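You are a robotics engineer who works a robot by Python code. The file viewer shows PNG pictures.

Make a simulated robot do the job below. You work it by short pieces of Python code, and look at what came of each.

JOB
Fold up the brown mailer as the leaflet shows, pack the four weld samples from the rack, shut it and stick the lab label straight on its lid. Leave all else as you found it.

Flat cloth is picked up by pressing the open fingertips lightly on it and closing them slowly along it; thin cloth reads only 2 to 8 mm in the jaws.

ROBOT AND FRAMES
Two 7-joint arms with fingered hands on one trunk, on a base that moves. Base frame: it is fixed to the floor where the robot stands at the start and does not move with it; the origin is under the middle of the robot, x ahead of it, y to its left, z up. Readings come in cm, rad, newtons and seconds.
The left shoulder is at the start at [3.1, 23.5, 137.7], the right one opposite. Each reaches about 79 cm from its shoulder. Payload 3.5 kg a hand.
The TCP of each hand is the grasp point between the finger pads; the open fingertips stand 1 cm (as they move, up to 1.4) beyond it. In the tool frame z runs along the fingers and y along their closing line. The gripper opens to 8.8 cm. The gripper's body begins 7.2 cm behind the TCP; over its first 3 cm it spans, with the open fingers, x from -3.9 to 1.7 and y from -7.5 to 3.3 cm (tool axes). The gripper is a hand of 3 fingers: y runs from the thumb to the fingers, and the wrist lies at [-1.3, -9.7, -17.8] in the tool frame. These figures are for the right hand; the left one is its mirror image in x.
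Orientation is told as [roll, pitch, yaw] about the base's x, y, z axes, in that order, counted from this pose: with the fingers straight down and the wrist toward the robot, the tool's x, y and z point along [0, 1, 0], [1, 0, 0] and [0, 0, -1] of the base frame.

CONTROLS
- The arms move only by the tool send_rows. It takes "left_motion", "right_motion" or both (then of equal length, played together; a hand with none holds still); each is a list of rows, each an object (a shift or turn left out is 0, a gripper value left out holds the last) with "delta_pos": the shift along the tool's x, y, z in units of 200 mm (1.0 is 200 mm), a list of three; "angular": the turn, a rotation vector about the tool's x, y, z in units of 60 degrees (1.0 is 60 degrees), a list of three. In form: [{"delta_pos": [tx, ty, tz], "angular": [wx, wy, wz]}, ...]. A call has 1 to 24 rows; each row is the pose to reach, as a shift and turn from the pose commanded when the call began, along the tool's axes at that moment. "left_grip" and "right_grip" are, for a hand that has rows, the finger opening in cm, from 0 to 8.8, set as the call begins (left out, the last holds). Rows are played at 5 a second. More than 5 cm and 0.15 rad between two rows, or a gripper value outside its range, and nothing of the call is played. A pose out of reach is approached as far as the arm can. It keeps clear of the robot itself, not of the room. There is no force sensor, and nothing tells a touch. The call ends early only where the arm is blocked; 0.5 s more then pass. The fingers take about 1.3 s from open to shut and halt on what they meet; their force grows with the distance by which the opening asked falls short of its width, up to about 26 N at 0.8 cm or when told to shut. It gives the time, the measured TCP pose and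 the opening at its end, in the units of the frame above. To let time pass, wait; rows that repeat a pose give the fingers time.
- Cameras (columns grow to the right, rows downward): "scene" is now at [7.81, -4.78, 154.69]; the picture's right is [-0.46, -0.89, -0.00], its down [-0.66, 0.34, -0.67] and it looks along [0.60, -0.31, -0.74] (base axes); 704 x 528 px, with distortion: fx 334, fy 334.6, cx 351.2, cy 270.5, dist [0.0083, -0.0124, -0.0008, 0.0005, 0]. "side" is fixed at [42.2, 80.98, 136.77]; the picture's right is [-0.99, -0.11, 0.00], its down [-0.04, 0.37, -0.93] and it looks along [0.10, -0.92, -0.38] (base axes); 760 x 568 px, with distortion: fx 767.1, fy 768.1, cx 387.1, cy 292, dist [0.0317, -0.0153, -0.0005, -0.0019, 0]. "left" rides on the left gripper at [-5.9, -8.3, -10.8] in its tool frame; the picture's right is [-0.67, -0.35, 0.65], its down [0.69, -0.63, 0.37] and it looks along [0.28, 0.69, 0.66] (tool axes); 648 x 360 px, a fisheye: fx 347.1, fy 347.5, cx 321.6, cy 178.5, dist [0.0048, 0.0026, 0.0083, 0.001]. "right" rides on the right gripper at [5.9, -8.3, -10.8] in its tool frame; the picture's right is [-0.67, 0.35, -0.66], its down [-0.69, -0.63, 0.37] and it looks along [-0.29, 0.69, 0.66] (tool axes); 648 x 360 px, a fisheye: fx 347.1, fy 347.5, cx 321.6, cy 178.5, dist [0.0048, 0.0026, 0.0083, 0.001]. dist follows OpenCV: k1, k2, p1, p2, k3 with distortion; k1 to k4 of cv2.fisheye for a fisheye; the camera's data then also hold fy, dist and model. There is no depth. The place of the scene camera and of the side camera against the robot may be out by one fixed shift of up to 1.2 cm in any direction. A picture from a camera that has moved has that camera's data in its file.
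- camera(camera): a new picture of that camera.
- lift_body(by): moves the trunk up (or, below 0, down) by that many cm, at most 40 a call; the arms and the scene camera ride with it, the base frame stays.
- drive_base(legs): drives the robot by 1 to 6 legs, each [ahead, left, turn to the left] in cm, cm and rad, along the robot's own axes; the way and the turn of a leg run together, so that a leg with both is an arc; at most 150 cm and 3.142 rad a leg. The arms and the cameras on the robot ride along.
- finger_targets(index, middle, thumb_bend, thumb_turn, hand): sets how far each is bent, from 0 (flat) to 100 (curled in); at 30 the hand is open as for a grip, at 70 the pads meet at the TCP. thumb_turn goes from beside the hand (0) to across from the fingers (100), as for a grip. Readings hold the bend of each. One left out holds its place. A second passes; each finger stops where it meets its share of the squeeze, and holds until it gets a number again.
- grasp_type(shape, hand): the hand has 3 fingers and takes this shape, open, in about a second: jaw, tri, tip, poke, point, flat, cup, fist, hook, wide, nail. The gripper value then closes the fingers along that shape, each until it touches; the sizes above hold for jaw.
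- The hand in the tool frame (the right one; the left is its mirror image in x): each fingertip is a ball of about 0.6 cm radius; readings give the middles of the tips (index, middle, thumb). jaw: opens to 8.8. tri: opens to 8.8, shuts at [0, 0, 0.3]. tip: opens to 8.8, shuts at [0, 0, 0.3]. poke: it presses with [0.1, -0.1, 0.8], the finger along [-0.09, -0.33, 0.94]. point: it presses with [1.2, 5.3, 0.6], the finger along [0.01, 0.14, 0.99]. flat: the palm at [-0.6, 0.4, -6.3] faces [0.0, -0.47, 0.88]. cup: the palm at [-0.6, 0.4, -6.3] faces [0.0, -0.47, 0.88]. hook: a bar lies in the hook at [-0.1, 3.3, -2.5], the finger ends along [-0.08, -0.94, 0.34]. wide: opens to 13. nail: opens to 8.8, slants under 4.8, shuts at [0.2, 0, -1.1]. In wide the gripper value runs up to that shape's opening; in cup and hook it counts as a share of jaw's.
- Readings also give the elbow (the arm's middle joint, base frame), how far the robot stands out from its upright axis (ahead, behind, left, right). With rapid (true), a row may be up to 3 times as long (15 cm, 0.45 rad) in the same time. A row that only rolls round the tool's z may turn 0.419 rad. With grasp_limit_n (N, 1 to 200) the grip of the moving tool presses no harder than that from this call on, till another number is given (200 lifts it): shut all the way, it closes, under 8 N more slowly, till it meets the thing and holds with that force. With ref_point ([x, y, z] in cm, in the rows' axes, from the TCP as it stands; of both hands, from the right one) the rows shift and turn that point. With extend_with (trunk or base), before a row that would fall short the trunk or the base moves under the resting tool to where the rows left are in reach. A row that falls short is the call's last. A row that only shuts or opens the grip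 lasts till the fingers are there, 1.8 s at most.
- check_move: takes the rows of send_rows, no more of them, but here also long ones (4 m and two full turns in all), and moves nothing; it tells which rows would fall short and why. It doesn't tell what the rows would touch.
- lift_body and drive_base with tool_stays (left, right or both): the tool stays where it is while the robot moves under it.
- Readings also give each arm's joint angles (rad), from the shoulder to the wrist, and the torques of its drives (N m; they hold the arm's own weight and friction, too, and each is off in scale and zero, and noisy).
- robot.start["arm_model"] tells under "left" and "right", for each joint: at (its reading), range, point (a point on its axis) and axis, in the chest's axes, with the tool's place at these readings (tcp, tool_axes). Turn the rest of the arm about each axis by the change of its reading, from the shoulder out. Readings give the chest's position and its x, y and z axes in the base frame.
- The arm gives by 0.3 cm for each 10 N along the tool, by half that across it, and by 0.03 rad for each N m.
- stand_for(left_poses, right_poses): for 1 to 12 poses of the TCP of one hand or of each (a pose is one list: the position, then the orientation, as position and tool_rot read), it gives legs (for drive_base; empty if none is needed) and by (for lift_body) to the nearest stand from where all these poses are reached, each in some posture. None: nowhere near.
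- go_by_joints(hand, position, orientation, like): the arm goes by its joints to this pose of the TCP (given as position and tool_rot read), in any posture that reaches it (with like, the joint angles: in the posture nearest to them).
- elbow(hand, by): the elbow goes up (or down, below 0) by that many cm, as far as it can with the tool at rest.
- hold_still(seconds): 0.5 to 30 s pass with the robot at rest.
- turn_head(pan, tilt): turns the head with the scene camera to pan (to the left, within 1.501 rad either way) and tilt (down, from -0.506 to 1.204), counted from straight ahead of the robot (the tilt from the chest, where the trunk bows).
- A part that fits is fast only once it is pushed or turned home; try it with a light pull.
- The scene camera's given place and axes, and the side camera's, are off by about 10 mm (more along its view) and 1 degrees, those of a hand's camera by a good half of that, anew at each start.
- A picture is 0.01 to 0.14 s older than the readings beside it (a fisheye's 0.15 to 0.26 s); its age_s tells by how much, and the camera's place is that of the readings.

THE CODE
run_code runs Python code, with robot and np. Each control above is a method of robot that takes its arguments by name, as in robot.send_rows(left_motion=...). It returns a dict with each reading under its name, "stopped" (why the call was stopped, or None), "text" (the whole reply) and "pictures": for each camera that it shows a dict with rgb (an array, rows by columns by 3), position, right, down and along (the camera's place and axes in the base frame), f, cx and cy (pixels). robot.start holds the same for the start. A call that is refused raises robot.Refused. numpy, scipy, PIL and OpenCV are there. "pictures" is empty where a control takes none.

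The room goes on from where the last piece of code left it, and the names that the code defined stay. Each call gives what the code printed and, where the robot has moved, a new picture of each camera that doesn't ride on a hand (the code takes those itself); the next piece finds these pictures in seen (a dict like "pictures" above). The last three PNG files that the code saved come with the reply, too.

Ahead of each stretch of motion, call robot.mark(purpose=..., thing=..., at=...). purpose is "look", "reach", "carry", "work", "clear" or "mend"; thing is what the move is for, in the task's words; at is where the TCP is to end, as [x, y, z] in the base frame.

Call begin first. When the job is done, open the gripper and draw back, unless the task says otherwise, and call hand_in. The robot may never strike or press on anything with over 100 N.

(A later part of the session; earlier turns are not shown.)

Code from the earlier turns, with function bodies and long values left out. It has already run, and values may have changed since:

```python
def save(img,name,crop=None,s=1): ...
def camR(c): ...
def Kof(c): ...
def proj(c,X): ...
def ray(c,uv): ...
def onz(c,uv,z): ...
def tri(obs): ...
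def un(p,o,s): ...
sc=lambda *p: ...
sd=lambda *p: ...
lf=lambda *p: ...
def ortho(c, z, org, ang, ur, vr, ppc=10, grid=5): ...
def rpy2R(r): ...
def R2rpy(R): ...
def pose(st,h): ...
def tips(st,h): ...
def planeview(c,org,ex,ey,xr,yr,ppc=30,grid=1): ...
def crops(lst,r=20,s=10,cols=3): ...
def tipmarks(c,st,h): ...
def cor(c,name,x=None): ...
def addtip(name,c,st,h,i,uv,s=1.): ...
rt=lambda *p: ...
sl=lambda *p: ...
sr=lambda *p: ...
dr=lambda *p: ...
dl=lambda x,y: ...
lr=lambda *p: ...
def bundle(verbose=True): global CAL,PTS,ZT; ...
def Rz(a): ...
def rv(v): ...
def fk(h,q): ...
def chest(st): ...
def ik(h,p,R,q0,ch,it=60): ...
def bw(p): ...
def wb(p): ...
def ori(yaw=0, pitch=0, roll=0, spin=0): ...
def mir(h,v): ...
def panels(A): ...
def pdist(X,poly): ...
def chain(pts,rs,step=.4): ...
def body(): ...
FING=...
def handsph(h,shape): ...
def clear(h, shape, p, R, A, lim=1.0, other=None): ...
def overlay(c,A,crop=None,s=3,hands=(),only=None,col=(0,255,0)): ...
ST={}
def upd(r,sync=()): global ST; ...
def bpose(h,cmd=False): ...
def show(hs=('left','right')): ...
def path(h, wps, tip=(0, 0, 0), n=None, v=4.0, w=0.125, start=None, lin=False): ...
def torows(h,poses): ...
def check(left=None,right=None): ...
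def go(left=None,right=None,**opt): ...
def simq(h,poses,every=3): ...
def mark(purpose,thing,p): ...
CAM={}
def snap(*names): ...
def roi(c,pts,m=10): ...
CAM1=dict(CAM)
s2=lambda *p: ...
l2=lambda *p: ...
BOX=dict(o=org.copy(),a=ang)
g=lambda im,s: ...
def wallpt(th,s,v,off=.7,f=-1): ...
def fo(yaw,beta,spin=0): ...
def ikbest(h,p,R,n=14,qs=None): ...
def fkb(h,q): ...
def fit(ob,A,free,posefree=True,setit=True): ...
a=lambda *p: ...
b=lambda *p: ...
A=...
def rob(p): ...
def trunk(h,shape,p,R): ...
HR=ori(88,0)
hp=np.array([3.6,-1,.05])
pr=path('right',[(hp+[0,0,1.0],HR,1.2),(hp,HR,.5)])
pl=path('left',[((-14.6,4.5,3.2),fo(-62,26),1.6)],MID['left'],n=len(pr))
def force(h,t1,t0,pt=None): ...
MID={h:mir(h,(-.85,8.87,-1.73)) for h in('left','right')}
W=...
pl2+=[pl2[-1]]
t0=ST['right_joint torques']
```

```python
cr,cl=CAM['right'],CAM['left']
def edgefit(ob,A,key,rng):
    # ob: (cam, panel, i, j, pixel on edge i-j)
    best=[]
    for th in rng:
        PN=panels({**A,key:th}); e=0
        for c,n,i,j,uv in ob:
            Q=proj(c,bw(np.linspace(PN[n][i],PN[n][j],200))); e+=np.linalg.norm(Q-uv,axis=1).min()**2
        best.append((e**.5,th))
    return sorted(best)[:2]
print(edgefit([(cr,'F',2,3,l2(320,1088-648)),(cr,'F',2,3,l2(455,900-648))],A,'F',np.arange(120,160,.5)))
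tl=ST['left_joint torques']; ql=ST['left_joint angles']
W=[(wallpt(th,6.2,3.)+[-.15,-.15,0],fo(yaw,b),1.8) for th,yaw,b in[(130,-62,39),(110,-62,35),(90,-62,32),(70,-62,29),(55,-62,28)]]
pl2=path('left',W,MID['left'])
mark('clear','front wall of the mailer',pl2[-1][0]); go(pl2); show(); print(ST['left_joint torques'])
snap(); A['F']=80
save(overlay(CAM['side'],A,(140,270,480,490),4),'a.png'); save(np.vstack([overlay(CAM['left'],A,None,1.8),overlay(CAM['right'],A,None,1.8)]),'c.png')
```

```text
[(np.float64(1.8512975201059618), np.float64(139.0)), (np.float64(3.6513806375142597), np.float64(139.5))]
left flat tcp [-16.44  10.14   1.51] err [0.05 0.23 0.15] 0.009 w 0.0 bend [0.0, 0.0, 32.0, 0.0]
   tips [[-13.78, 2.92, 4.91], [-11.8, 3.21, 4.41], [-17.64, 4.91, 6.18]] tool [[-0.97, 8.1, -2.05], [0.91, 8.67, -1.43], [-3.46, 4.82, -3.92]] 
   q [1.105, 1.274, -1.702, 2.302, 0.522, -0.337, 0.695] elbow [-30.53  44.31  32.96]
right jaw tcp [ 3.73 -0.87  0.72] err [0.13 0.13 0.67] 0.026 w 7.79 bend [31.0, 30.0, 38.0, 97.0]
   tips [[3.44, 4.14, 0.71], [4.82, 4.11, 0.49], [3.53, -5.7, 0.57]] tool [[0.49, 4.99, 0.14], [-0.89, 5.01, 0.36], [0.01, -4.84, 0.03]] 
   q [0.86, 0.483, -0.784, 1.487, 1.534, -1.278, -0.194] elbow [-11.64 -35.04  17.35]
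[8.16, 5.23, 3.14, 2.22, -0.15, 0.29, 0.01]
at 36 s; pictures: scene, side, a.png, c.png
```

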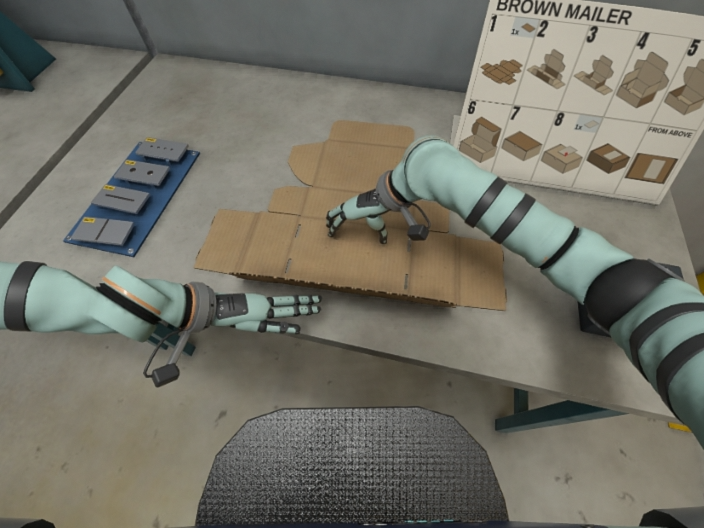

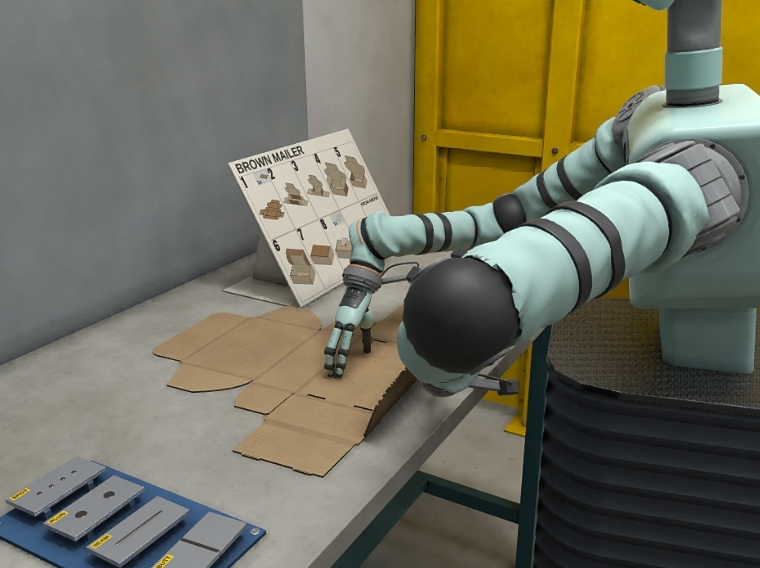

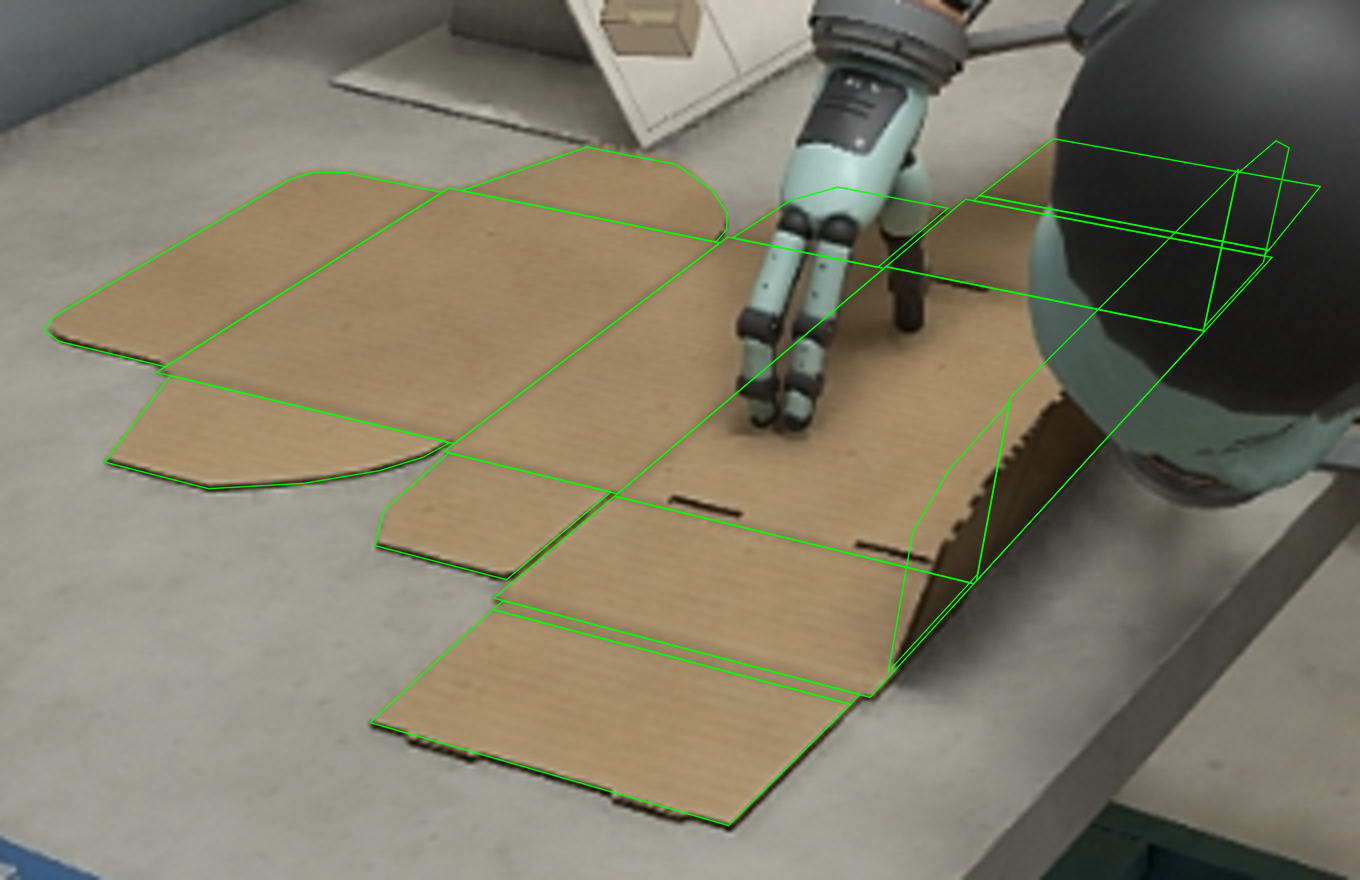

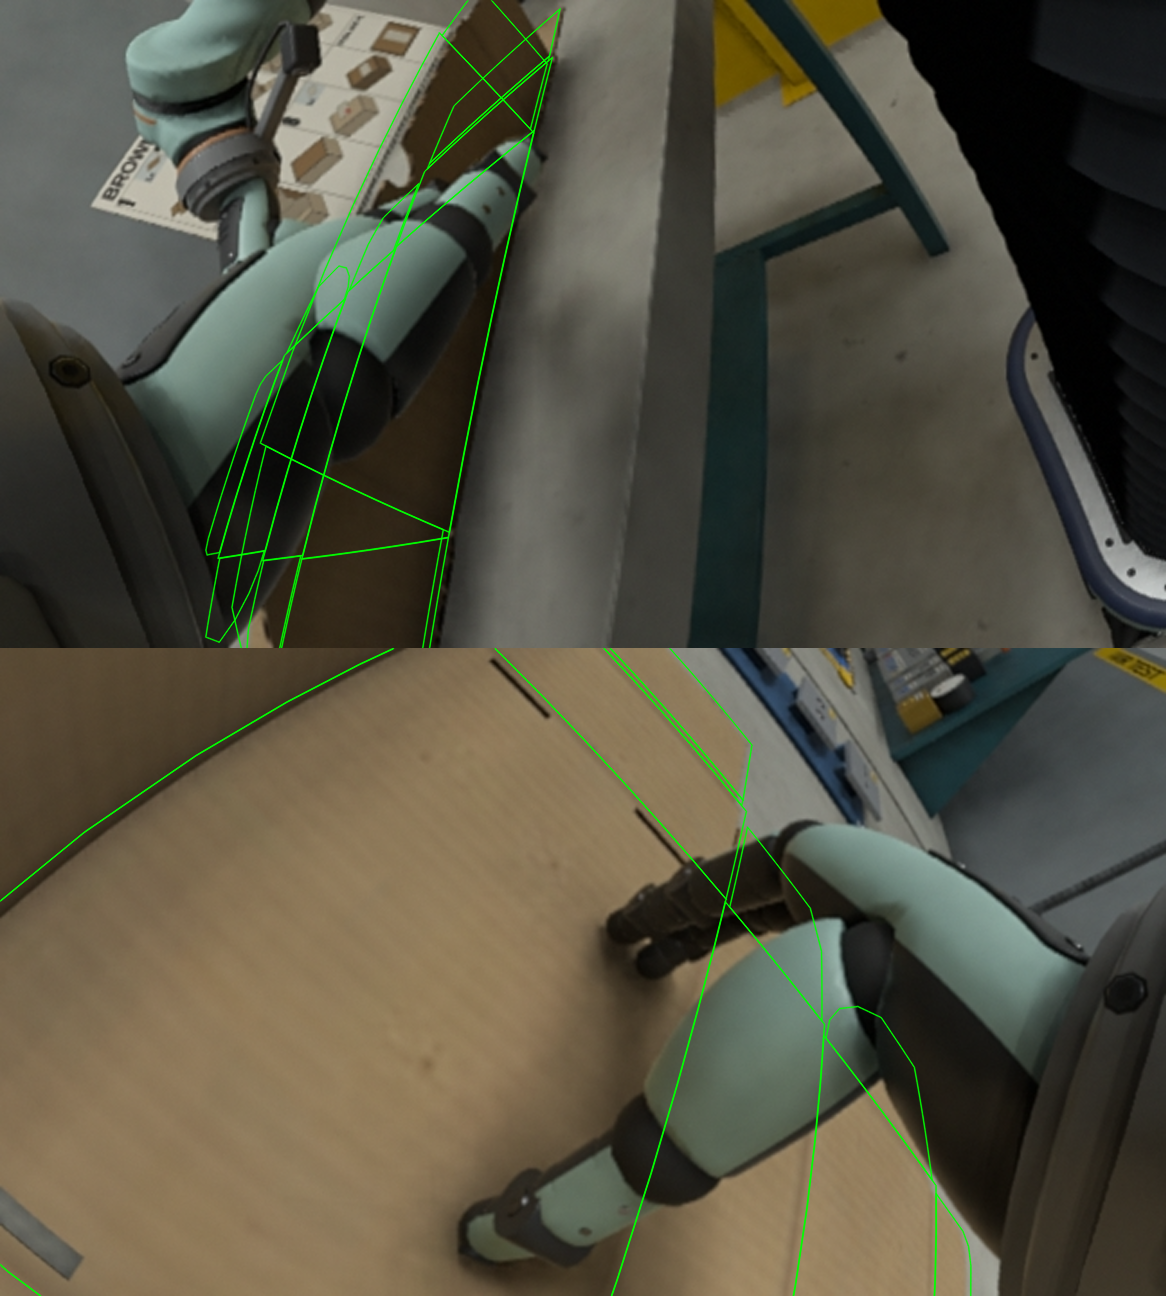

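```python
print(edgefit([(CAM['side'],'eFL',1,2,b(917,612)),(CAM['side'],'eFL',2,3,b(945,540))],A,'F',np.arange(55,90,.5)))
W=[(wallpt(th,s,3.)+[-.1,-.15,0],fo(yaw,b_),1.7) for th,s,yaw,b_ in[(70,6.3,-62,29),(90,6.4,-62,32),(110,6.4,-62,35),(130,6.4,-62,39),(150,6.35,-62,43),(168,6.3,-62,46),(183,6.25,-62,48)]]
pl2=path('left',W,MID['left']); pl2+=[pl2[-1]]
for p,R in pl2[::2]:
    t=p+R@MID['left']; th=min(176,np.degrees(np.arctan2(t[2]+.1,-t[0]-7.5))+6.4)
    print(t,round(th),clear('left','flat',p,R,{'F':th},.6,('right','jaw')+bpose('right')))
r=check(pl2)
if 'short' not in r['text']:
    mark('work','front wall of the mailer',pl2[-1][0]); go(pl2); show(); print(ST['left_joint torques'])
    snap(); A['F']=172
    save(overlay(CAM['side'],A,(140,270,480,490),4),'a.png'); save(np.vstack([overlay(CAM['left'],A,None,1.8),overlay(CAM['right'],A,None,1.8)]),'c.png')
```

```text
[(np.float64(0.699183405795326), np.float64(69.5)), (np.float64(0.7103053966245386), np.float64(69.0))]
[-10.51   2.85   5.53] 68 ['middle-F 0.0']
[-7.48  2.85  6.28] 97 ['middle-F 0.0']
[-4.43  2.85  5.5 ] 125 ['middle-F 0.0']
[-2.2   2.85  3.3 ] 154 ['middle-F 0.0']
[-1.32  2.85  0.27] 176 ['index-base 0.1', 'index-F -0.2', 'index-table 0.3', 'middle-base -0.3', 'middle-F -0.6', 'middle-table -0.1']
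check n=10: every row is in reach
left fingertips at the last pose, as now bent (base frame): [[53.8, -23.3, 81.1], [55.8, -23.5, 80.4], [51.0, -20.8, 83.6]]
left flat tcp [-6.37 10.47  1.11] err [-0.05  0.05  0.97] 0.081 w 0.0 bend [0.0, 0.0, 32.0, 0.0]
   tips [[-3.64, 2.32, 2.59], [-1.79, 1.24, 3.68], [-7.21, 4.26, 4.46]] tool [[-1.14, 8.32, -2.38], [0.06, 9.98, -3.63], [-3.46, 4.82, -3.92]] 
   q [1.77, 0.862, -2.225, 1.923, 1.171, -0.182, 0.466] elbow [-17.76  33.29  42.11]
right jaw tcp [ 3.81 -0.82  0.9 ] err [0.21 0.18 0.85] 0.027 w 7.63 bend [31.0, 30.0, 38.0, 97.0]
   tips [[3.55, 4.19, 0.88], [5.11, 4.07, 0.64], [3.67, -5.44, 0.73]] tool [[0.49, 4.99, 0.14], [-1.07, 4.94, 0.38], [-0.08, -4.63, 0.07]] 
   q [0.86, 0.482, -0.782, 1.48, 1.529, -1.274, -0.194] elbow [-11.68 -34.78  17.58]
[7.87, 2.56, 0.31, -5.66, 0.28, -1.9, 0.66]
at 40 s; pictures: scene, side, a.png, c.png
```

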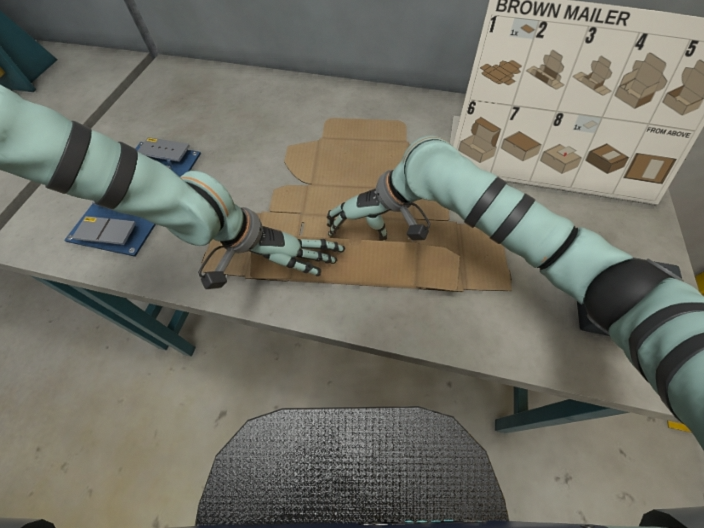

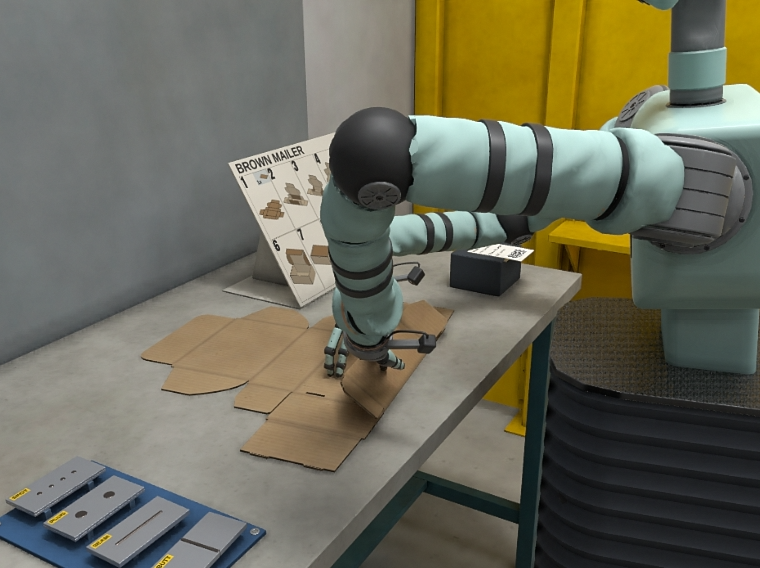

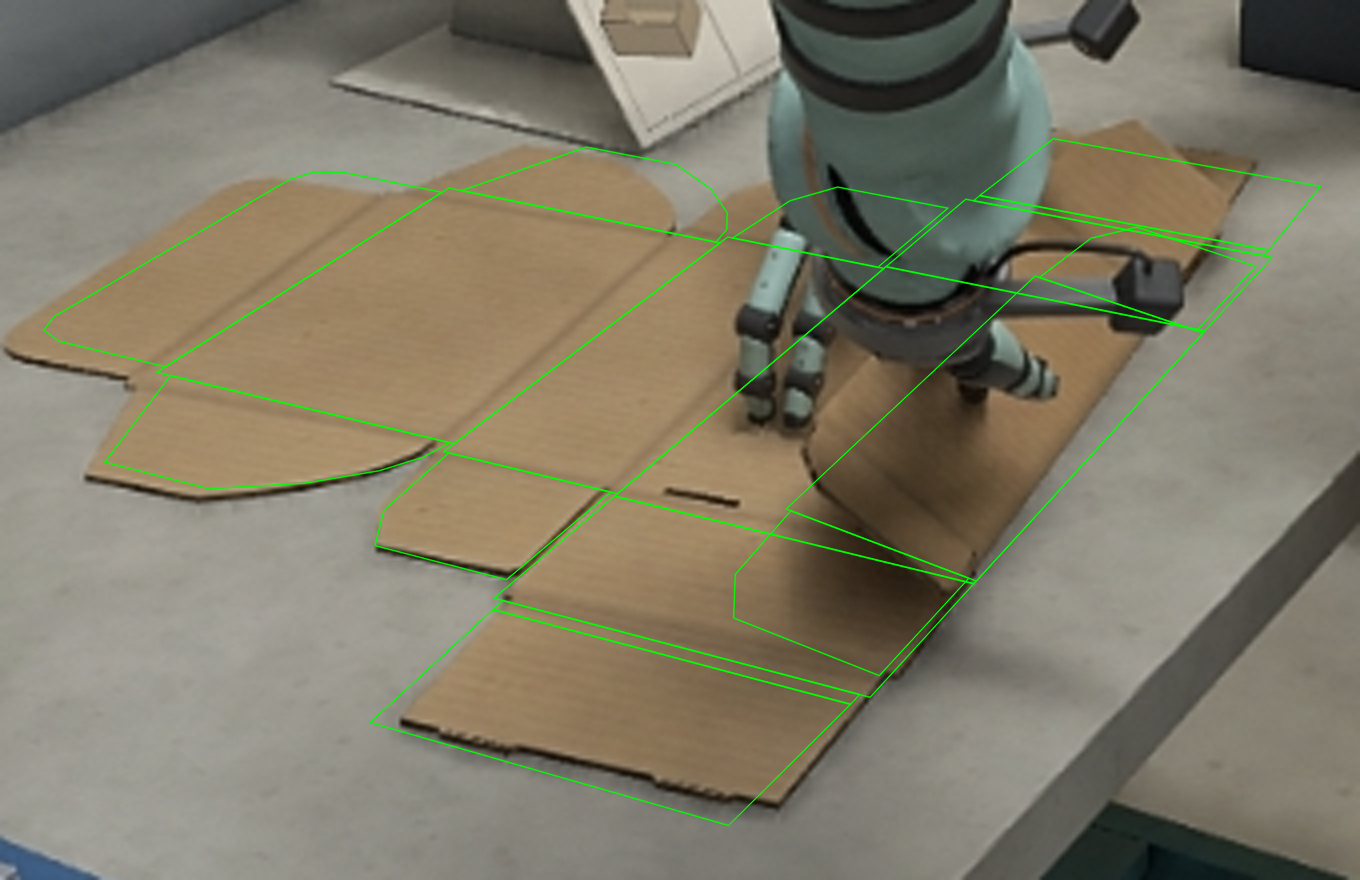

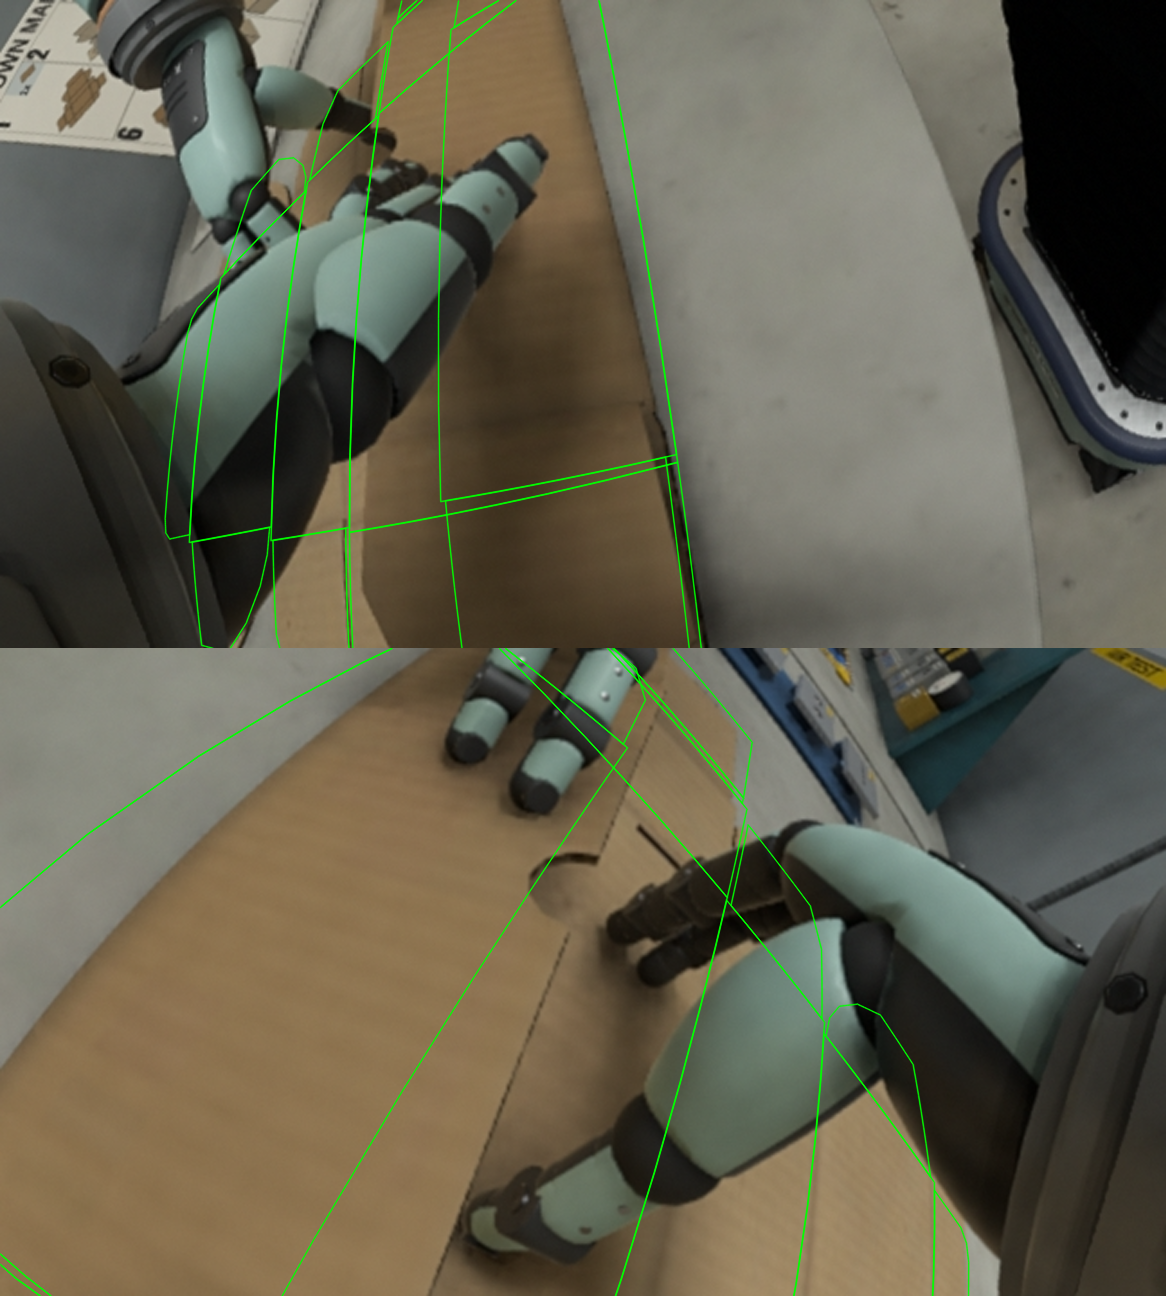

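```python
cs,cd,cr,cl=CAM['scene'],CAM['side'],CAM['right'],CAM['left']
save(cs['rgb'],'a.png',(180,100,530,340),4)
A=fit([(cd,'iL',2,b(401,720)),(cd,'iL',3,b(779,803)),(cd,'dL',5,b(85,476)),(cd,'base',2,b(607,489)),(cd,'iR',3,b(1258,161)),(cd,'dR',5,b(522,148)),(cd,'eFR',2,b(1136,121)),(cd,'eFL',2,b(817,482))],{'F':150},['F'])
print(edgefit([(cr,'F',2,3,l2(505,1090-648)),(cr,'F',2,3,l2(560,955-648))],A,'F',np.arange(120,175,.5)))
save(overlay(CAM['side'],A,(140,270,480,490),4),'b.png'); show()
print(force('left',ST['left_joint torques'],[11.4, 4.04, 4.17, -3.15, -0.16, -0.16, 0.31],MID['left']))
```

```text
shift [ 1.51 -1.06  0.  ] turn 4.89 {'F': 123.6} res [0.2 0.5 0.2 0.6 1.2 0.6 2.1 6.5]
[(np.float64(1.112637358756725), np.float64(168.5)), (np.float64(1.2327280799671445), np.float64(169.0))]
left flat tcp [-6.87 12.16  1.11] err [-0.05  0.05  0.97] 0.081 w 0.0 bend [0.0, 0.0, 32.0, 0.0]
   tips [[-4.85, 3.8, 2.59], [-3.09, 2.58, 3.68], [-8.24, 6.04, 4.46]] tool [[-1.14, 8.32, -2.38], [0.06, 9.98, -3.63], [-3.46, 4.82, -3.92]] 
   q [1.77, 0.862, -2.225, 1.923, 1.171, -0.182, 0.466] elbow [-16.28  35.87  42.11]
right jaw tcp [2.31 0.05 0.9 ] err [0.22 0.16 0.85] 0.027 w 7.63 bend [31.0, 30.0, 38.0, 97.0]
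   tips [[2.48, 5.06, 0.88], [4.02, 4.81, 0.64], [1.77, -4.55, 0.73]] tool [[0.49, 4.99, 0.14], [-1.07, 4.94, 0.38], [-0.08, -4.63, 0.07]] 
   q [0.86, 0.482, -0.782, 1.48, 1.529, -1.274, -0.194] elbow [-16.02 -32.47  17.58]
[-6.34  2.63 15.52]
at 40 s; pictures: a.png, b.png
```

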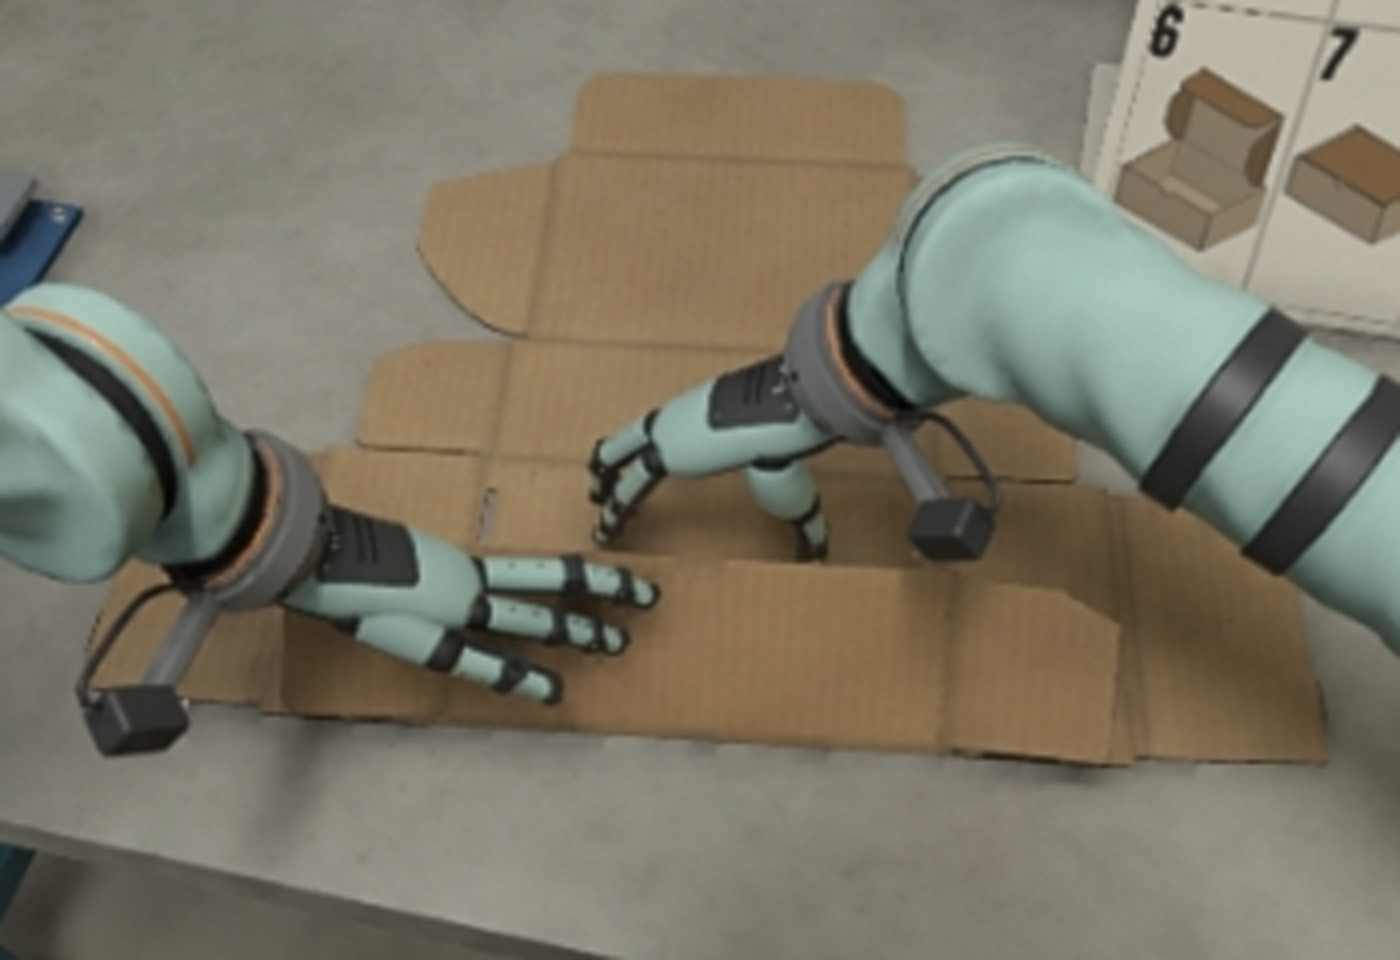

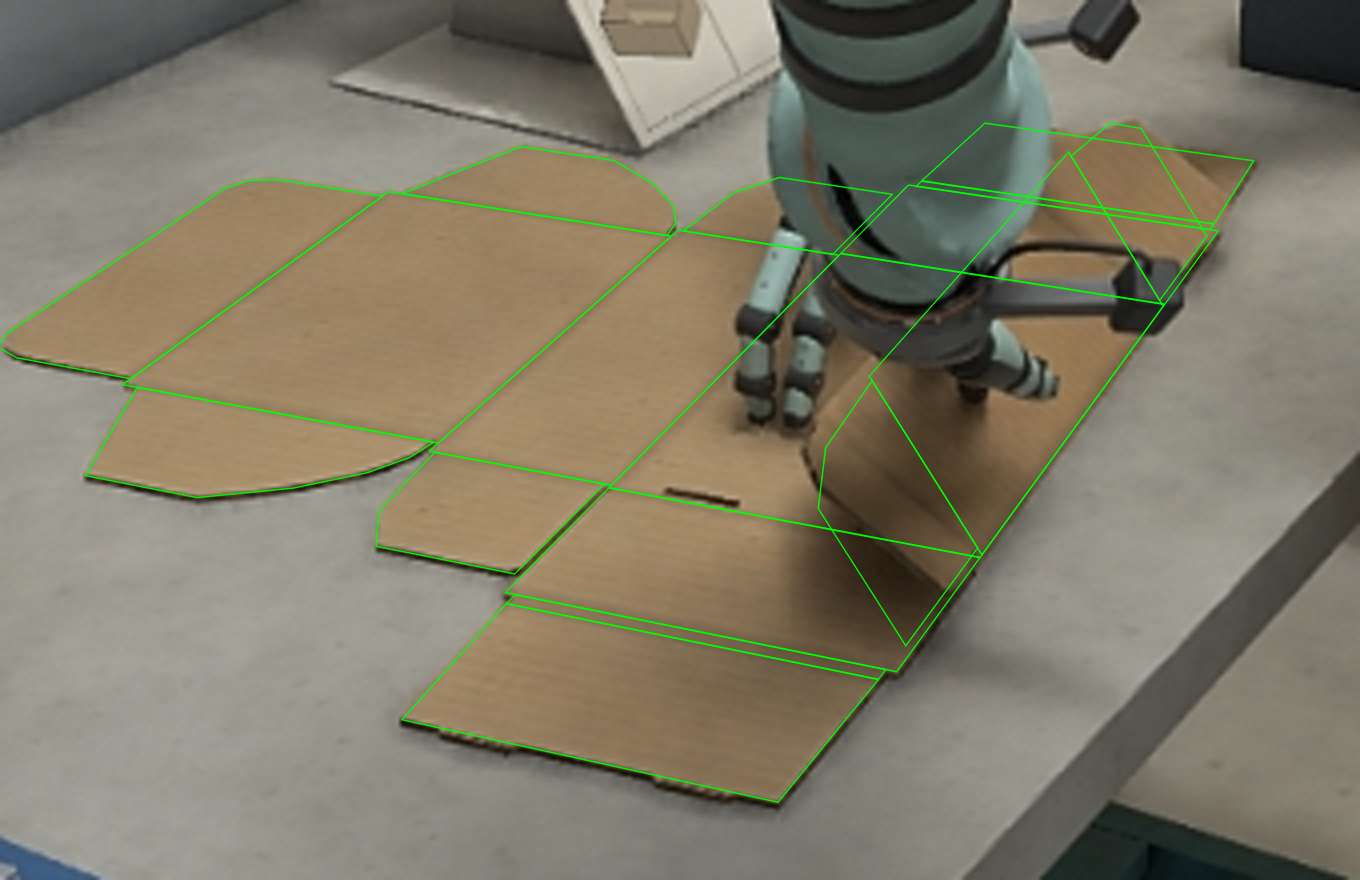

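```python
A=fit([(cd,'iL',2,b(401,720)),(cd,'iL',3,b(779,803)),(cd,'dL',5,b(85,476)),(cd,'base',2,b(607,489)),(cd,'iR',3,b(1258,161)),(cd,'dR',5,b(522,148)),(cd,'eFR',2,b(1136,121)),(cd,'eFL',2,b(817,482)),(cd,'eFL',1,b(948,590)),(cd,'eFL',3,b(803,450)),
  (cs,'eFR',2,a(1120,625)),(cs,'eFR',3,a(1062,590)),(cs,'eFR',1,a(1107,757)),(cs,'F',3,a(958,572)),(cs,'iR',3,a(1327,762)),(cs,'eFL',1,a(279,708))],{'F':150,'eFL':-15,'eFR':-15},['F','eFL','eFR'])
save(overlay(CAM['side'],A,(300,280,480,450),7),'b.png');save(np.vstack([overlay(CAM['left'],A,None,1.8),overlay(CAM['right'],A,None,1.8)]),'c.png'); save(CAM['side']['rgb'],'a.png',(320,360,410,450),12)
```

```text
shift [-0.02  0.09  0.  ] turn -0.05 {'F': 147.5, 'eFL': -23.9, 'eFR': -25.3} res [0.3 0.7 0.3 0.2 1.1 0.5 1.  0.6 0.7 0.7 0.2 1.  1.7 0.9 0.5 1.6]
at 40 s; pictures: b.png, c.png, a.png
```

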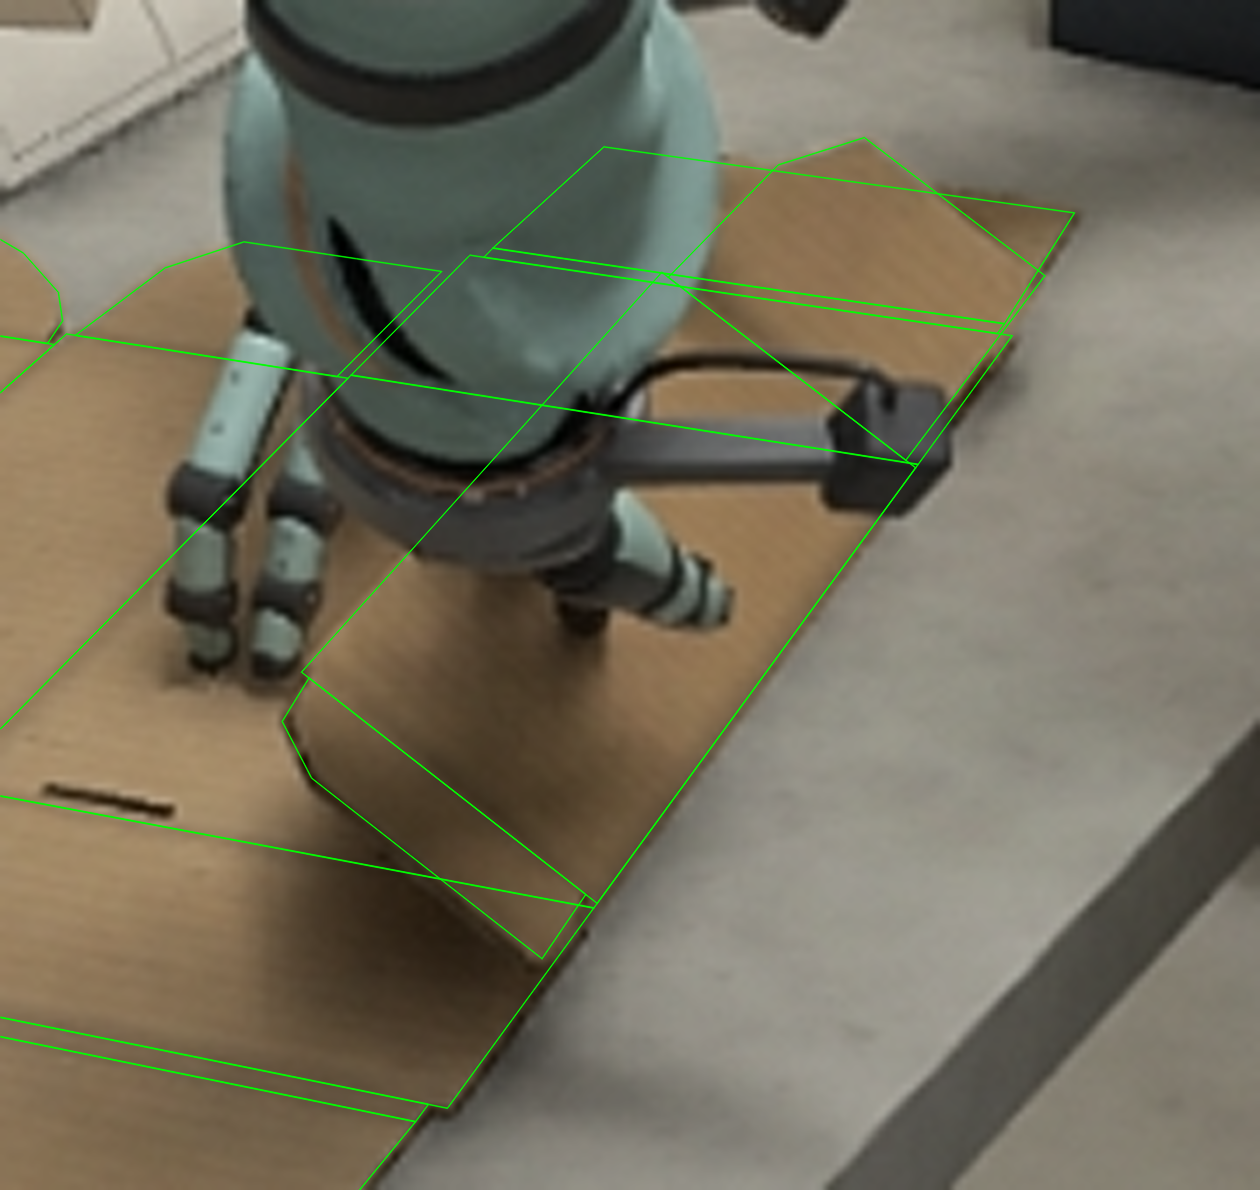

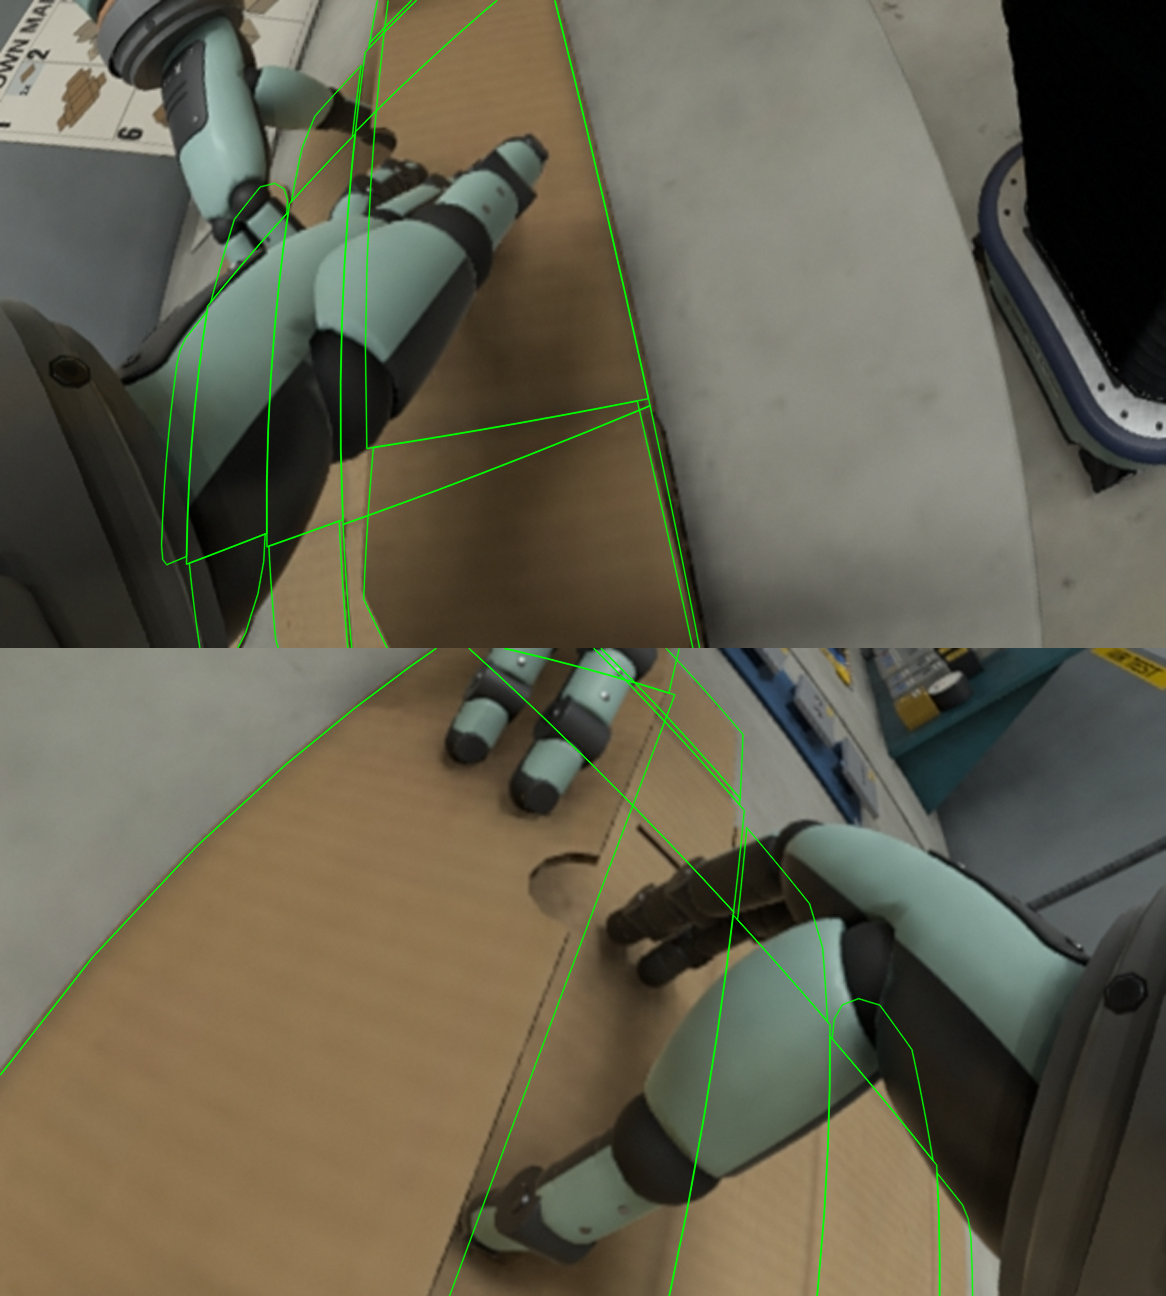

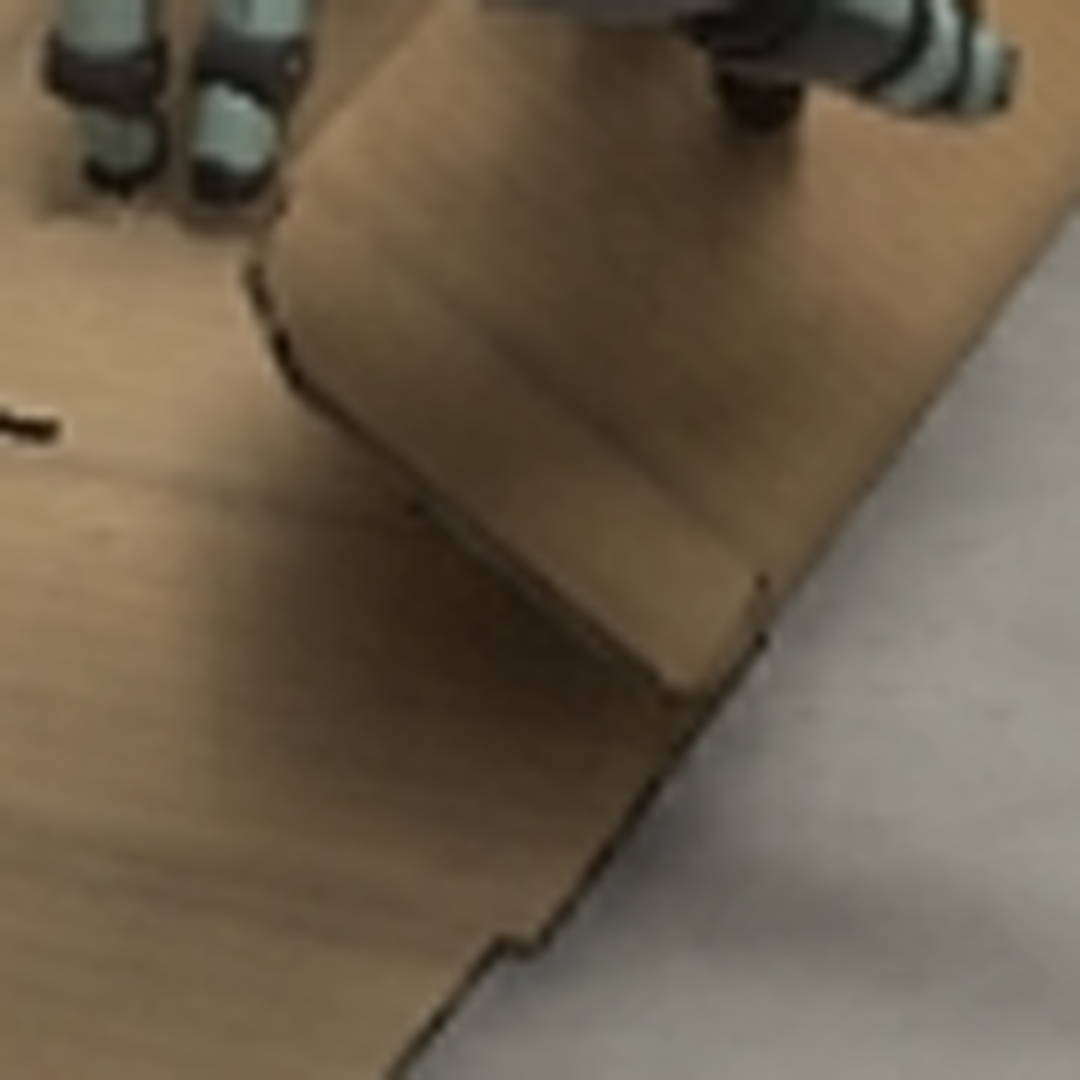

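```python
W=[(wallpt(th,s,4.),fo(yaw,b_),1.8) for th,s,yaw,b_ in[(160,5.9,-66,44),(140,6.0,-66,40),(115,6.1,-66,36),(90,6.2,-66,32),(62,6.4,-68,29)]]
pl2=path('left',W,MID['left'])
r=check(pl2)
if 'short' not in r['text']:
    mark('clear','front wall of the mailer',pl2[-1][0]); go(pl2); show(); print(ST['left_joint torques'])
    snap(); A={'F':74}
    save(overlay(CAM['side'],A,(140,270,480,490),4),'a.png'); save(overlay(CAM['scene'],A,(180,100,530,340),4),'b.png'); save(np.vstack([overlay(CAM['left'],A,None,1.8),overlay(CAM['right'],A,None,1.8)]),'c.png')
```

```text
check n=8: every row is in reach
left fingertips at the last pose, as now bent (base frame): [[45.4, -21.1, 85.8], [47.2, -22.4, 86.8], [42.5, -17.9, 87.2]]
left flat tcp [-15.11  11.84   2.23] err [-0.01  0.28  0.08] 0.005 w 0.0 bend [0.0, 0.0, 32.0, 0.0]
   tips [[-13.13, 4.37, 5.52], [-11.07, 4.19, 5.22], [-16.73, 6.66, 6.83]] tool [[-0.99, 8.07, -2.1], [0.84, 8.96, -1.66], [-3.46, 4.82, -3.92]] 
   q [1.22, 1.229, -1.752, 2.265, 0.637, -0.335, 0.66] elbow [-26.    46.46  34.15]
right jaw tcp [2.29 0.08 0.77] err [0.19 0.29 0.72] 0.023 w 7.55 bend [31.0, 30.0, 38.0, 97.0]
   tips [[2.43, 5.1, 0.74], [3.87, 4.95, 0.63], [1.54, -4.54, 0.59]] tool [[0.49, 4.99, 0.14], [-0.96, 5.02, 0.26], [0.17, -4.68, 0.08]] 
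   q [0.862, 0.48, -0.785, 1.485, 1.532, -1.278, -0.188] elbow [-15.99 -32.68  17.12]
[9.05, 4.7, 3.36, 1.49, -0.14, 0.35, -0.01]
at 45 s; pictures: scene, side, a.png, b.png, c.png
```

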